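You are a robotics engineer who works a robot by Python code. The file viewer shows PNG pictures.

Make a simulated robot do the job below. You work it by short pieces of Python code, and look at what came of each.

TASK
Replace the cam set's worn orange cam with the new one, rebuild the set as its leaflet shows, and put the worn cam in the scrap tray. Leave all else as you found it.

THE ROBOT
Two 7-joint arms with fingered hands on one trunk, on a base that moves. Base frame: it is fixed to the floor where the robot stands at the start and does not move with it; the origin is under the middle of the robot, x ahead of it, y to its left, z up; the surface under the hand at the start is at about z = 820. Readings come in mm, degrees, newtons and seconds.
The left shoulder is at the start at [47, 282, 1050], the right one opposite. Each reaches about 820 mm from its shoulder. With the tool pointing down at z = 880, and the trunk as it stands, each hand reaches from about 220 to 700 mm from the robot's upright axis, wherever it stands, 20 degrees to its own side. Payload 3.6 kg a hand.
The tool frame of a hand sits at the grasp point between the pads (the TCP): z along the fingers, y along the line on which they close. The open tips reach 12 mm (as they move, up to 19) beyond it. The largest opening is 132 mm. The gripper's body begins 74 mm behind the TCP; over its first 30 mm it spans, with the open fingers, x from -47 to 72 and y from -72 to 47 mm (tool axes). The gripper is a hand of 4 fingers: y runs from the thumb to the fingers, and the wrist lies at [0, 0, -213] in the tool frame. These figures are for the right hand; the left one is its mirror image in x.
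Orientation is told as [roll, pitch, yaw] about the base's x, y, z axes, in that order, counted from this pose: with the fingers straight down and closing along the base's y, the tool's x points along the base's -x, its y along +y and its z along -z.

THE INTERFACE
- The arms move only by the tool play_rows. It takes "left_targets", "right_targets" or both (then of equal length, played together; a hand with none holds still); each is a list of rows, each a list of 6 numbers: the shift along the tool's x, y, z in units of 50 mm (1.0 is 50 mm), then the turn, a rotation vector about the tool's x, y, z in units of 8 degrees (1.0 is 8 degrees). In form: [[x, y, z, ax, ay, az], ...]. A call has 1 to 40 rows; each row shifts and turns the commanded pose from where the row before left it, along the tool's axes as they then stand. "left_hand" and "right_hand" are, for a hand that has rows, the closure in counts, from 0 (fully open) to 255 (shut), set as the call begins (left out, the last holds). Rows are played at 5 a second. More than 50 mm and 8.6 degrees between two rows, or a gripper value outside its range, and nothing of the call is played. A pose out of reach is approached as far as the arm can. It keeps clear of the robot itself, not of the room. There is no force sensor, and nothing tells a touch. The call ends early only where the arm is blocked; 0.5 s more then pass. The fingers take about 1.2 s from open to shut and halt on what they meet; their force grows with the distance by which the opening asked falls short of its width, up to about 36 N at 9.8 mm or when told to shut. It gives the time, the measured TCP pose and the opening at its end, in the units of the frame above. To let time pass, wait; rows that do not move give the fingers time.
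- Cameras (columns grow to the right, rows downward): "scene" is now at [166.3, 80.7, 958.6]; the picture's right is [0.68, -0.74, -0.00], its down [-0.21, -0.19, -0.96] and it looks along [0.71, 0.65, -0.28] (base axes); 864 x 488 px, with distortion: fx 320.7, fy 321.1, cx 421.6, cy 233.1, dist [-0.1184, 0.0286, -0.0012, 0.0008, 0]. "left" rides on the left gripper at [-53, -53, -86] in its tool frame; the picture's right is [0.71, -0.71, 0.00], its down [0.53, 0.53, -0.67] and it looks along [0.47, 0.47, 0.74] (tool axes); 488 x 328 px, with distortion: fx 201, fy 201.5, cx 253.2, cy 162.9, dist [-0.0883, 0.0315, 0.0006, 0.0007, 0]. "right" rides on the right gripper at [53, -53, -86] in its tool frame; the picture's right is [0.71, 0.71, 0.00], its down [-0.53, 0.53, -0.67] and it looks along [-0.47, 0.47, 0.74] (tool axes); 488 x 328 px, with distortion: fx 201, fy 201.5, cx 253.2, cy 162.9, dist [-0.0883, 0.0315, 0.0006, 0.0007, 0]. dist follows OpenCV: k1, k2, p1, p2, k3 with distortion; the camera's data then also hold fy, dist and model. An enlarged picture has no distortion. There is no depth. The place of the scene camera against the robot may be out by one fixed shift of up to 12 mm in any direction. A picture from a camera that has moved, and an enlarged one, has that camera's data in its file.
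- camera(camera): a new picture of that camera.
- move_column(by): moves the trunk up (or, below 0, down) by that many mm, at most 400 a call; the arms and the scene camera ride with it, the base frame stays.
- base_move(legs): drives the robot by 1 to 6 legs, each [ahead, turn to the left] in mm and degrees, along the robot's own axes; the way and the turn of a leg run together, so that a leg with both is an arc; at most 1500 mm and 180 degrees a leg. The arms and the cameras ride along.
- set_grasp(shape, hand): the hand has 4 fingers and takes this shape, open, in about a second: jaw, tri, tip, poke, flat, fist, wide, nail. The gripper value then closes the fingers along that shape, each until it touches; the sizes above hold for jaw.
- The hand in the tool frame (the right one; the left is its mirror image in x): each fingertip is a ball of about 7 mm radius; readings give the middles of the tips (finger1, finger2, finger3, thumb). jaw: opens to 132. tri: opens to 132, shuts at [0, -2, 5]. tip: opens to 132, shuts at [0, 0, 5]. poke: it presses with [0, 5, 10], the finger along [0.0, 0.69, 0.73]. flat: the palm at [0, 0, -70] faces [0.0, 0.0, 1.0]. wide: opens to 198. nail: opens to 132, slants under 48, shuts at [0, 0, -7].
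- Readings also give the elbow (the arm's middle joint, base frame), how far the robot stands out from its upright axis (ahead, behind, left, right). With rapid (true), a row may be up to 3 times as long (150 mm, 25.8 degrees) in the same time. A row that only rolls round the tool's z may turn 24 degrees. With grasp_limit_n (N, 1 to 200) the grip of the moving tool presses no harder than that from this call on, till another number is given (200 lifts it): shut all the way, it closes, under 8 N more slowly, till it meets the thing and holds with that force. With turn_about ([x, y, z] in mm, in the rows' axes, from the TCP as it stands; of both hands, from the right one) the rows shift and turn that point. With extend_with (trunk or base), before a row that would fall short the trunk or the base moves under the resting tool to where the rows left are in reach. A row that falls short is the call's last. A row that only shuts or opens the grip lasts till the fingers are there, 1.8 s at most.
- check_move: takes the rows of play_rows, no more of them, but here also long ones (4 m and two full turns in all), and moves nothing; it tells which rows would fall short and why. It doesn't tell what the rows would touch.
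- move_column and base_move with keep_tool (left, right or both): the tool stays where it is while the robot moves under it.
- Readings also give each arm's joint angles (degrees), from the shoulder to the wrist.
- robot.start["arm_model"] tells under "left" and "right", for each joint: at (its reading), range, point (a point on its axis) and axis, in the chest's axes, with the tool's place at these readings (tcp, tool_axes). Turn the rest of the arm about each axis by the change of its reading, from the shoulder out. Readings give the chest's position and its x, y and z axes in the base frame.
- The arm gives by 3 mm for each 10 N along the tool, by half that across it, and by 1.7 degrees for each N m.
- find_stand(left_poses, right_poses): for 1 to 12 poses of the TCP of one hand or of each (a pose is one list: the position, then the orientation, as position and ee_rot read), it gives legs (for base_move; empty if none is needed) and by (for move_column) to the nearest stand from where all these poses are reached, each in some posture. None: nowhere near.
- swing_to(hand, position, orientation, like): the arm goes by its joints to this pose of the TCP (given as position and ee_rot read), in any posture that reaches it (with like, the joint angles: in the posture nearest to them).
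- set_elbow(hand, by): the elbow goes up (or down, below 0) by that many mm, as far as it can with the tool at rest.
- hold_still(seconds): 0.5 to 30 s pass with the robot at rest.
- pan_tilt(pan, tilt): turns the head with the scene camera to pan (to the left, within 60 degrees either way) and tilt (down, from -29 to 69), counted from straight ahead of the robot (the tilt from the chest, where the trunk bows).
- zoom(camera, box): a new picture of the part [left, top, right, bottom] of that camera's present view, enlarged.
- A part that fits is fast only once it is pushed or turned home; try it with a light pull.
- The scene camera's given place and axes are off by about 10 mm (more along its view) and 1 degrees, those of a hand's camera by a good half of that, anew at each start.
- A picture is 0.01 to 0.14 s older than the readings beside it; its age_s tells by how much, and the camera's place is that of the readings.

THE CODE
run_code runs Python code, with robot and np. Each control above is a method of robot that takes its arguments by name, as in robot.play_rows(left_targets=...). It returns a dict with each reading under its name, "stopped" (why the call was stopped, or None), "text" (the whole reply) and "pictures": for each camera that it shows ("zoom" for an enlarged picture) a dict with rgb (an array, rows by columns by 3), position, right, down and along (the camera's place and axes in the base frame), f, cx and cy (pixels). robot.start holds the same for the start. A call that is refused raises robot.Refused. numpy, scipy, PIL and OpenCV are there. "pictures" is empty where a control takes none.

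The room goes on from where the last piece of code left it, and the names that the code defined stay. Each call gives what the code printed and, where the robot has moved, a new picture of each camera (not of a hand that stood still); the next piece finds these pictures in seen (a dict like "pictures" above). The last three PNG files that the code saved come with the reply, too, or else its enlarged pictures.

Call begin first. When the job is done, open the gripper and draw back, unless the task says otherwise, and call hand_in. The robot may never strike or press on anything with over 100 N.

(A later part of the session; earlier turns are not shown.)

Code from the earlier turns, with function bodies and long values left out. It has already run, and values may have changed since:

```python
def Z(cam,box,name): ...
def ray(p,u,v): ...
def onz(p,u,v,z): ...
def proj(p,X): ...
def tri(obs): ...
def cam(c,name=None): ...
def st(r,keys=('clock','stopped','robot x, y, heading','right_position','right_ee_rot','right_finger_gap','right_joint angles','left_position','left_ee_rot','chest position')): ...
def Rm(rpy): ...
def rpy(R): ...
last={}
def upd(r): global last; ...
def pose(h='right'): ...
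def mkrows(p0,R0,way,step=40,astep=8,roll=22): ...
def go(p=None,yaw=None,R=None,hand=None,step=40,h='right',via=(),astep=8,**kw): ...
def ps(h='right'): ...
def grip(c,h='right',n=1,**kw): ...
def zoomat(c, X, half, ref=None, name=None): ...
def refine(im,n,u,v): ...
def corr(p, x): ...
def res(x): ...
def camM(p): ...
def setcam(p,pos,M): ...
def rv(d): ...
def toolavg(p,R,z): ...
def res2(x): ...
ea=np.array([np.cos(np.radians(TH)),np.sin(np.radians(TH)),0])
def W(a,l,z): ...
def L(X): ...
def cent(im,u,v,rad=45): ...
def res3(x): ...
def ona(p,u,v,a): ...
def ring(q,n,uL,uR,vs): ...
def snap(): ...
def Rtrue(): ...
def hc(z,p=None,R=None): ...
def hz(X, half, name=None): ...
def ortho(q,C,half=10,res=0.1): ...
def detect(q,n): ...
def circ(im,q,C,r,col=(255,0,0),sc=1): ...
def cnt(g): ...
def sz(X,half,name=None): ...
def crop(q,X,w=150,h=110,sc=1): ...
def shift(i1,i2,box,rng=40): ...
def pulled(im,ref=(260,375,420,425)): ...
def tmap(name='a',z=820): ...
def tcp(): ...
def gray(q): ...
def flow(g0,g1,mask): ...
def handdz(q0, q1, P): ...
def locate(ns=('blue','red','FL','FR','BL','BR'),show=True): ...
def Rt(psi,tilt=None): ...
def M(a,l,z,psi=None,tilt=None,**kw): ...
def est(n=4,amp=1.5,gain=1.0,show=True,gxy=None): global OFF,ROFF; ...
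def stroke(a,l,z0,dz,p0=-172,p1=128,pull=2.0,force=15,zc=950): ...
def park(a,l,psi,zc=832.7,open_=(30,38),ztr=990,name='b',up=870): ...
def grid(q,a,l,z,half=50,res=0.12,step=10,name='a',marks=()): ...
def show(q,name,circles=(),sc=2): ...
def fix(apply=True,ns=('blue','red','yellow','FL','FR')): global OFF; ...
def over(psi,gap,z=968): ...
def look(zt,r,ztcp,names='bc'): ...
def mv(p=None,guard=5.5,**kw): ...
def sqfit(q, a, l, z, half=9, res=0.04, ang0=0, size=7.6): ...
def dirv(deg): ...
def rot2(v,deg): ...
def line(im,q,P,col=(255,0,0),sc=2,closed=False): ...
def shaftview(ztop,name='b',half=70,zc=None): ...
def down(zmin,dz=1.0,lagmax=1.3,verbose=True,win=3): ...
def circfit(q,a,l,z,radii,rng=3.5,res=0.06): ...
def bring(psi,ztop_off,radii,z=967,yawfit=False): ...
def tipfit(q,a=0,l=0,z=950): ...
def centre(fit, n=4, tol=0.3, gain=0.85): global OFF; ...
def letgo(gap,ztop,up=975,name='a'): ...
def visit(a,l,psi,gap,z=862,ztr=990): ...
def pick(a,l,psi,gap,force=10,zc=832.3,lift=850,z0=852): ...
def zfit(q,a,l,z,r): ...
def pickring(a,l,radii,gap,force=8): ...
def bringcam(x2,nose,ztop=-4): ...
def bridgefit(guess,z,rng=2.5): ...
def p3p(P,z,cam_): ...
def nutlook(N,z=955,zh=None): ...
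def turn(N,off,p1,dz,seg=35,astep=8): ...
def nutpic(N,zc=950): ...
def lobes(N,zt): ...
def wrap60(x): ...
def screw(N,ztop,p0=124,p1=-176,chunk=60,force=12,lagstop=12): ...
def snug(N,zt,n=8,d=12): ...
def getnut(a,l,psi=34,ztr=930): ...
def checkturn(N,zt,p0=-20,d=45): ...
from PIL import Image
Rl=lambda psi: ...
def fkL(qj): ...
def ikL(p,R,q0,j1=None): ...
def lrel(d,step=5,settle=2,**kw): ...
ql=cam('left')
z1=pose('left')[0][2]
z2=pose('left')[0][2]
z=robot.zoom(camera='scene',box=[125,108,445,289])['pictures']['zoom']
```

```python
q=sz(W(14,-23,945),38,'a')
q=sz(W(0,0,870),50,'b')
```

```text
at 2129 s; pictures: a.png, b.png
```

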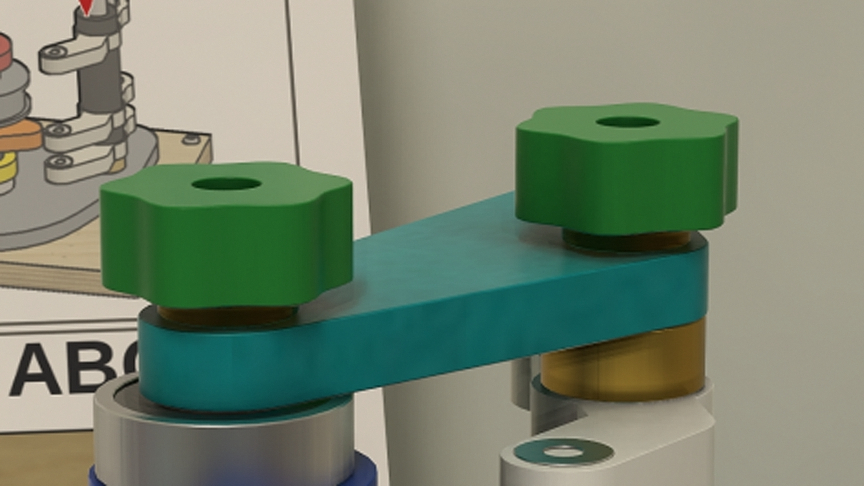

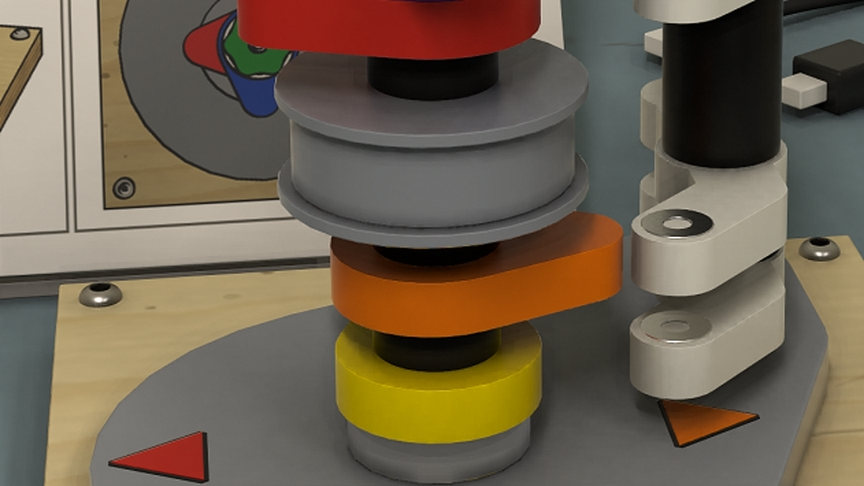

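Request:
hand_in()

```text
Handed in.
```

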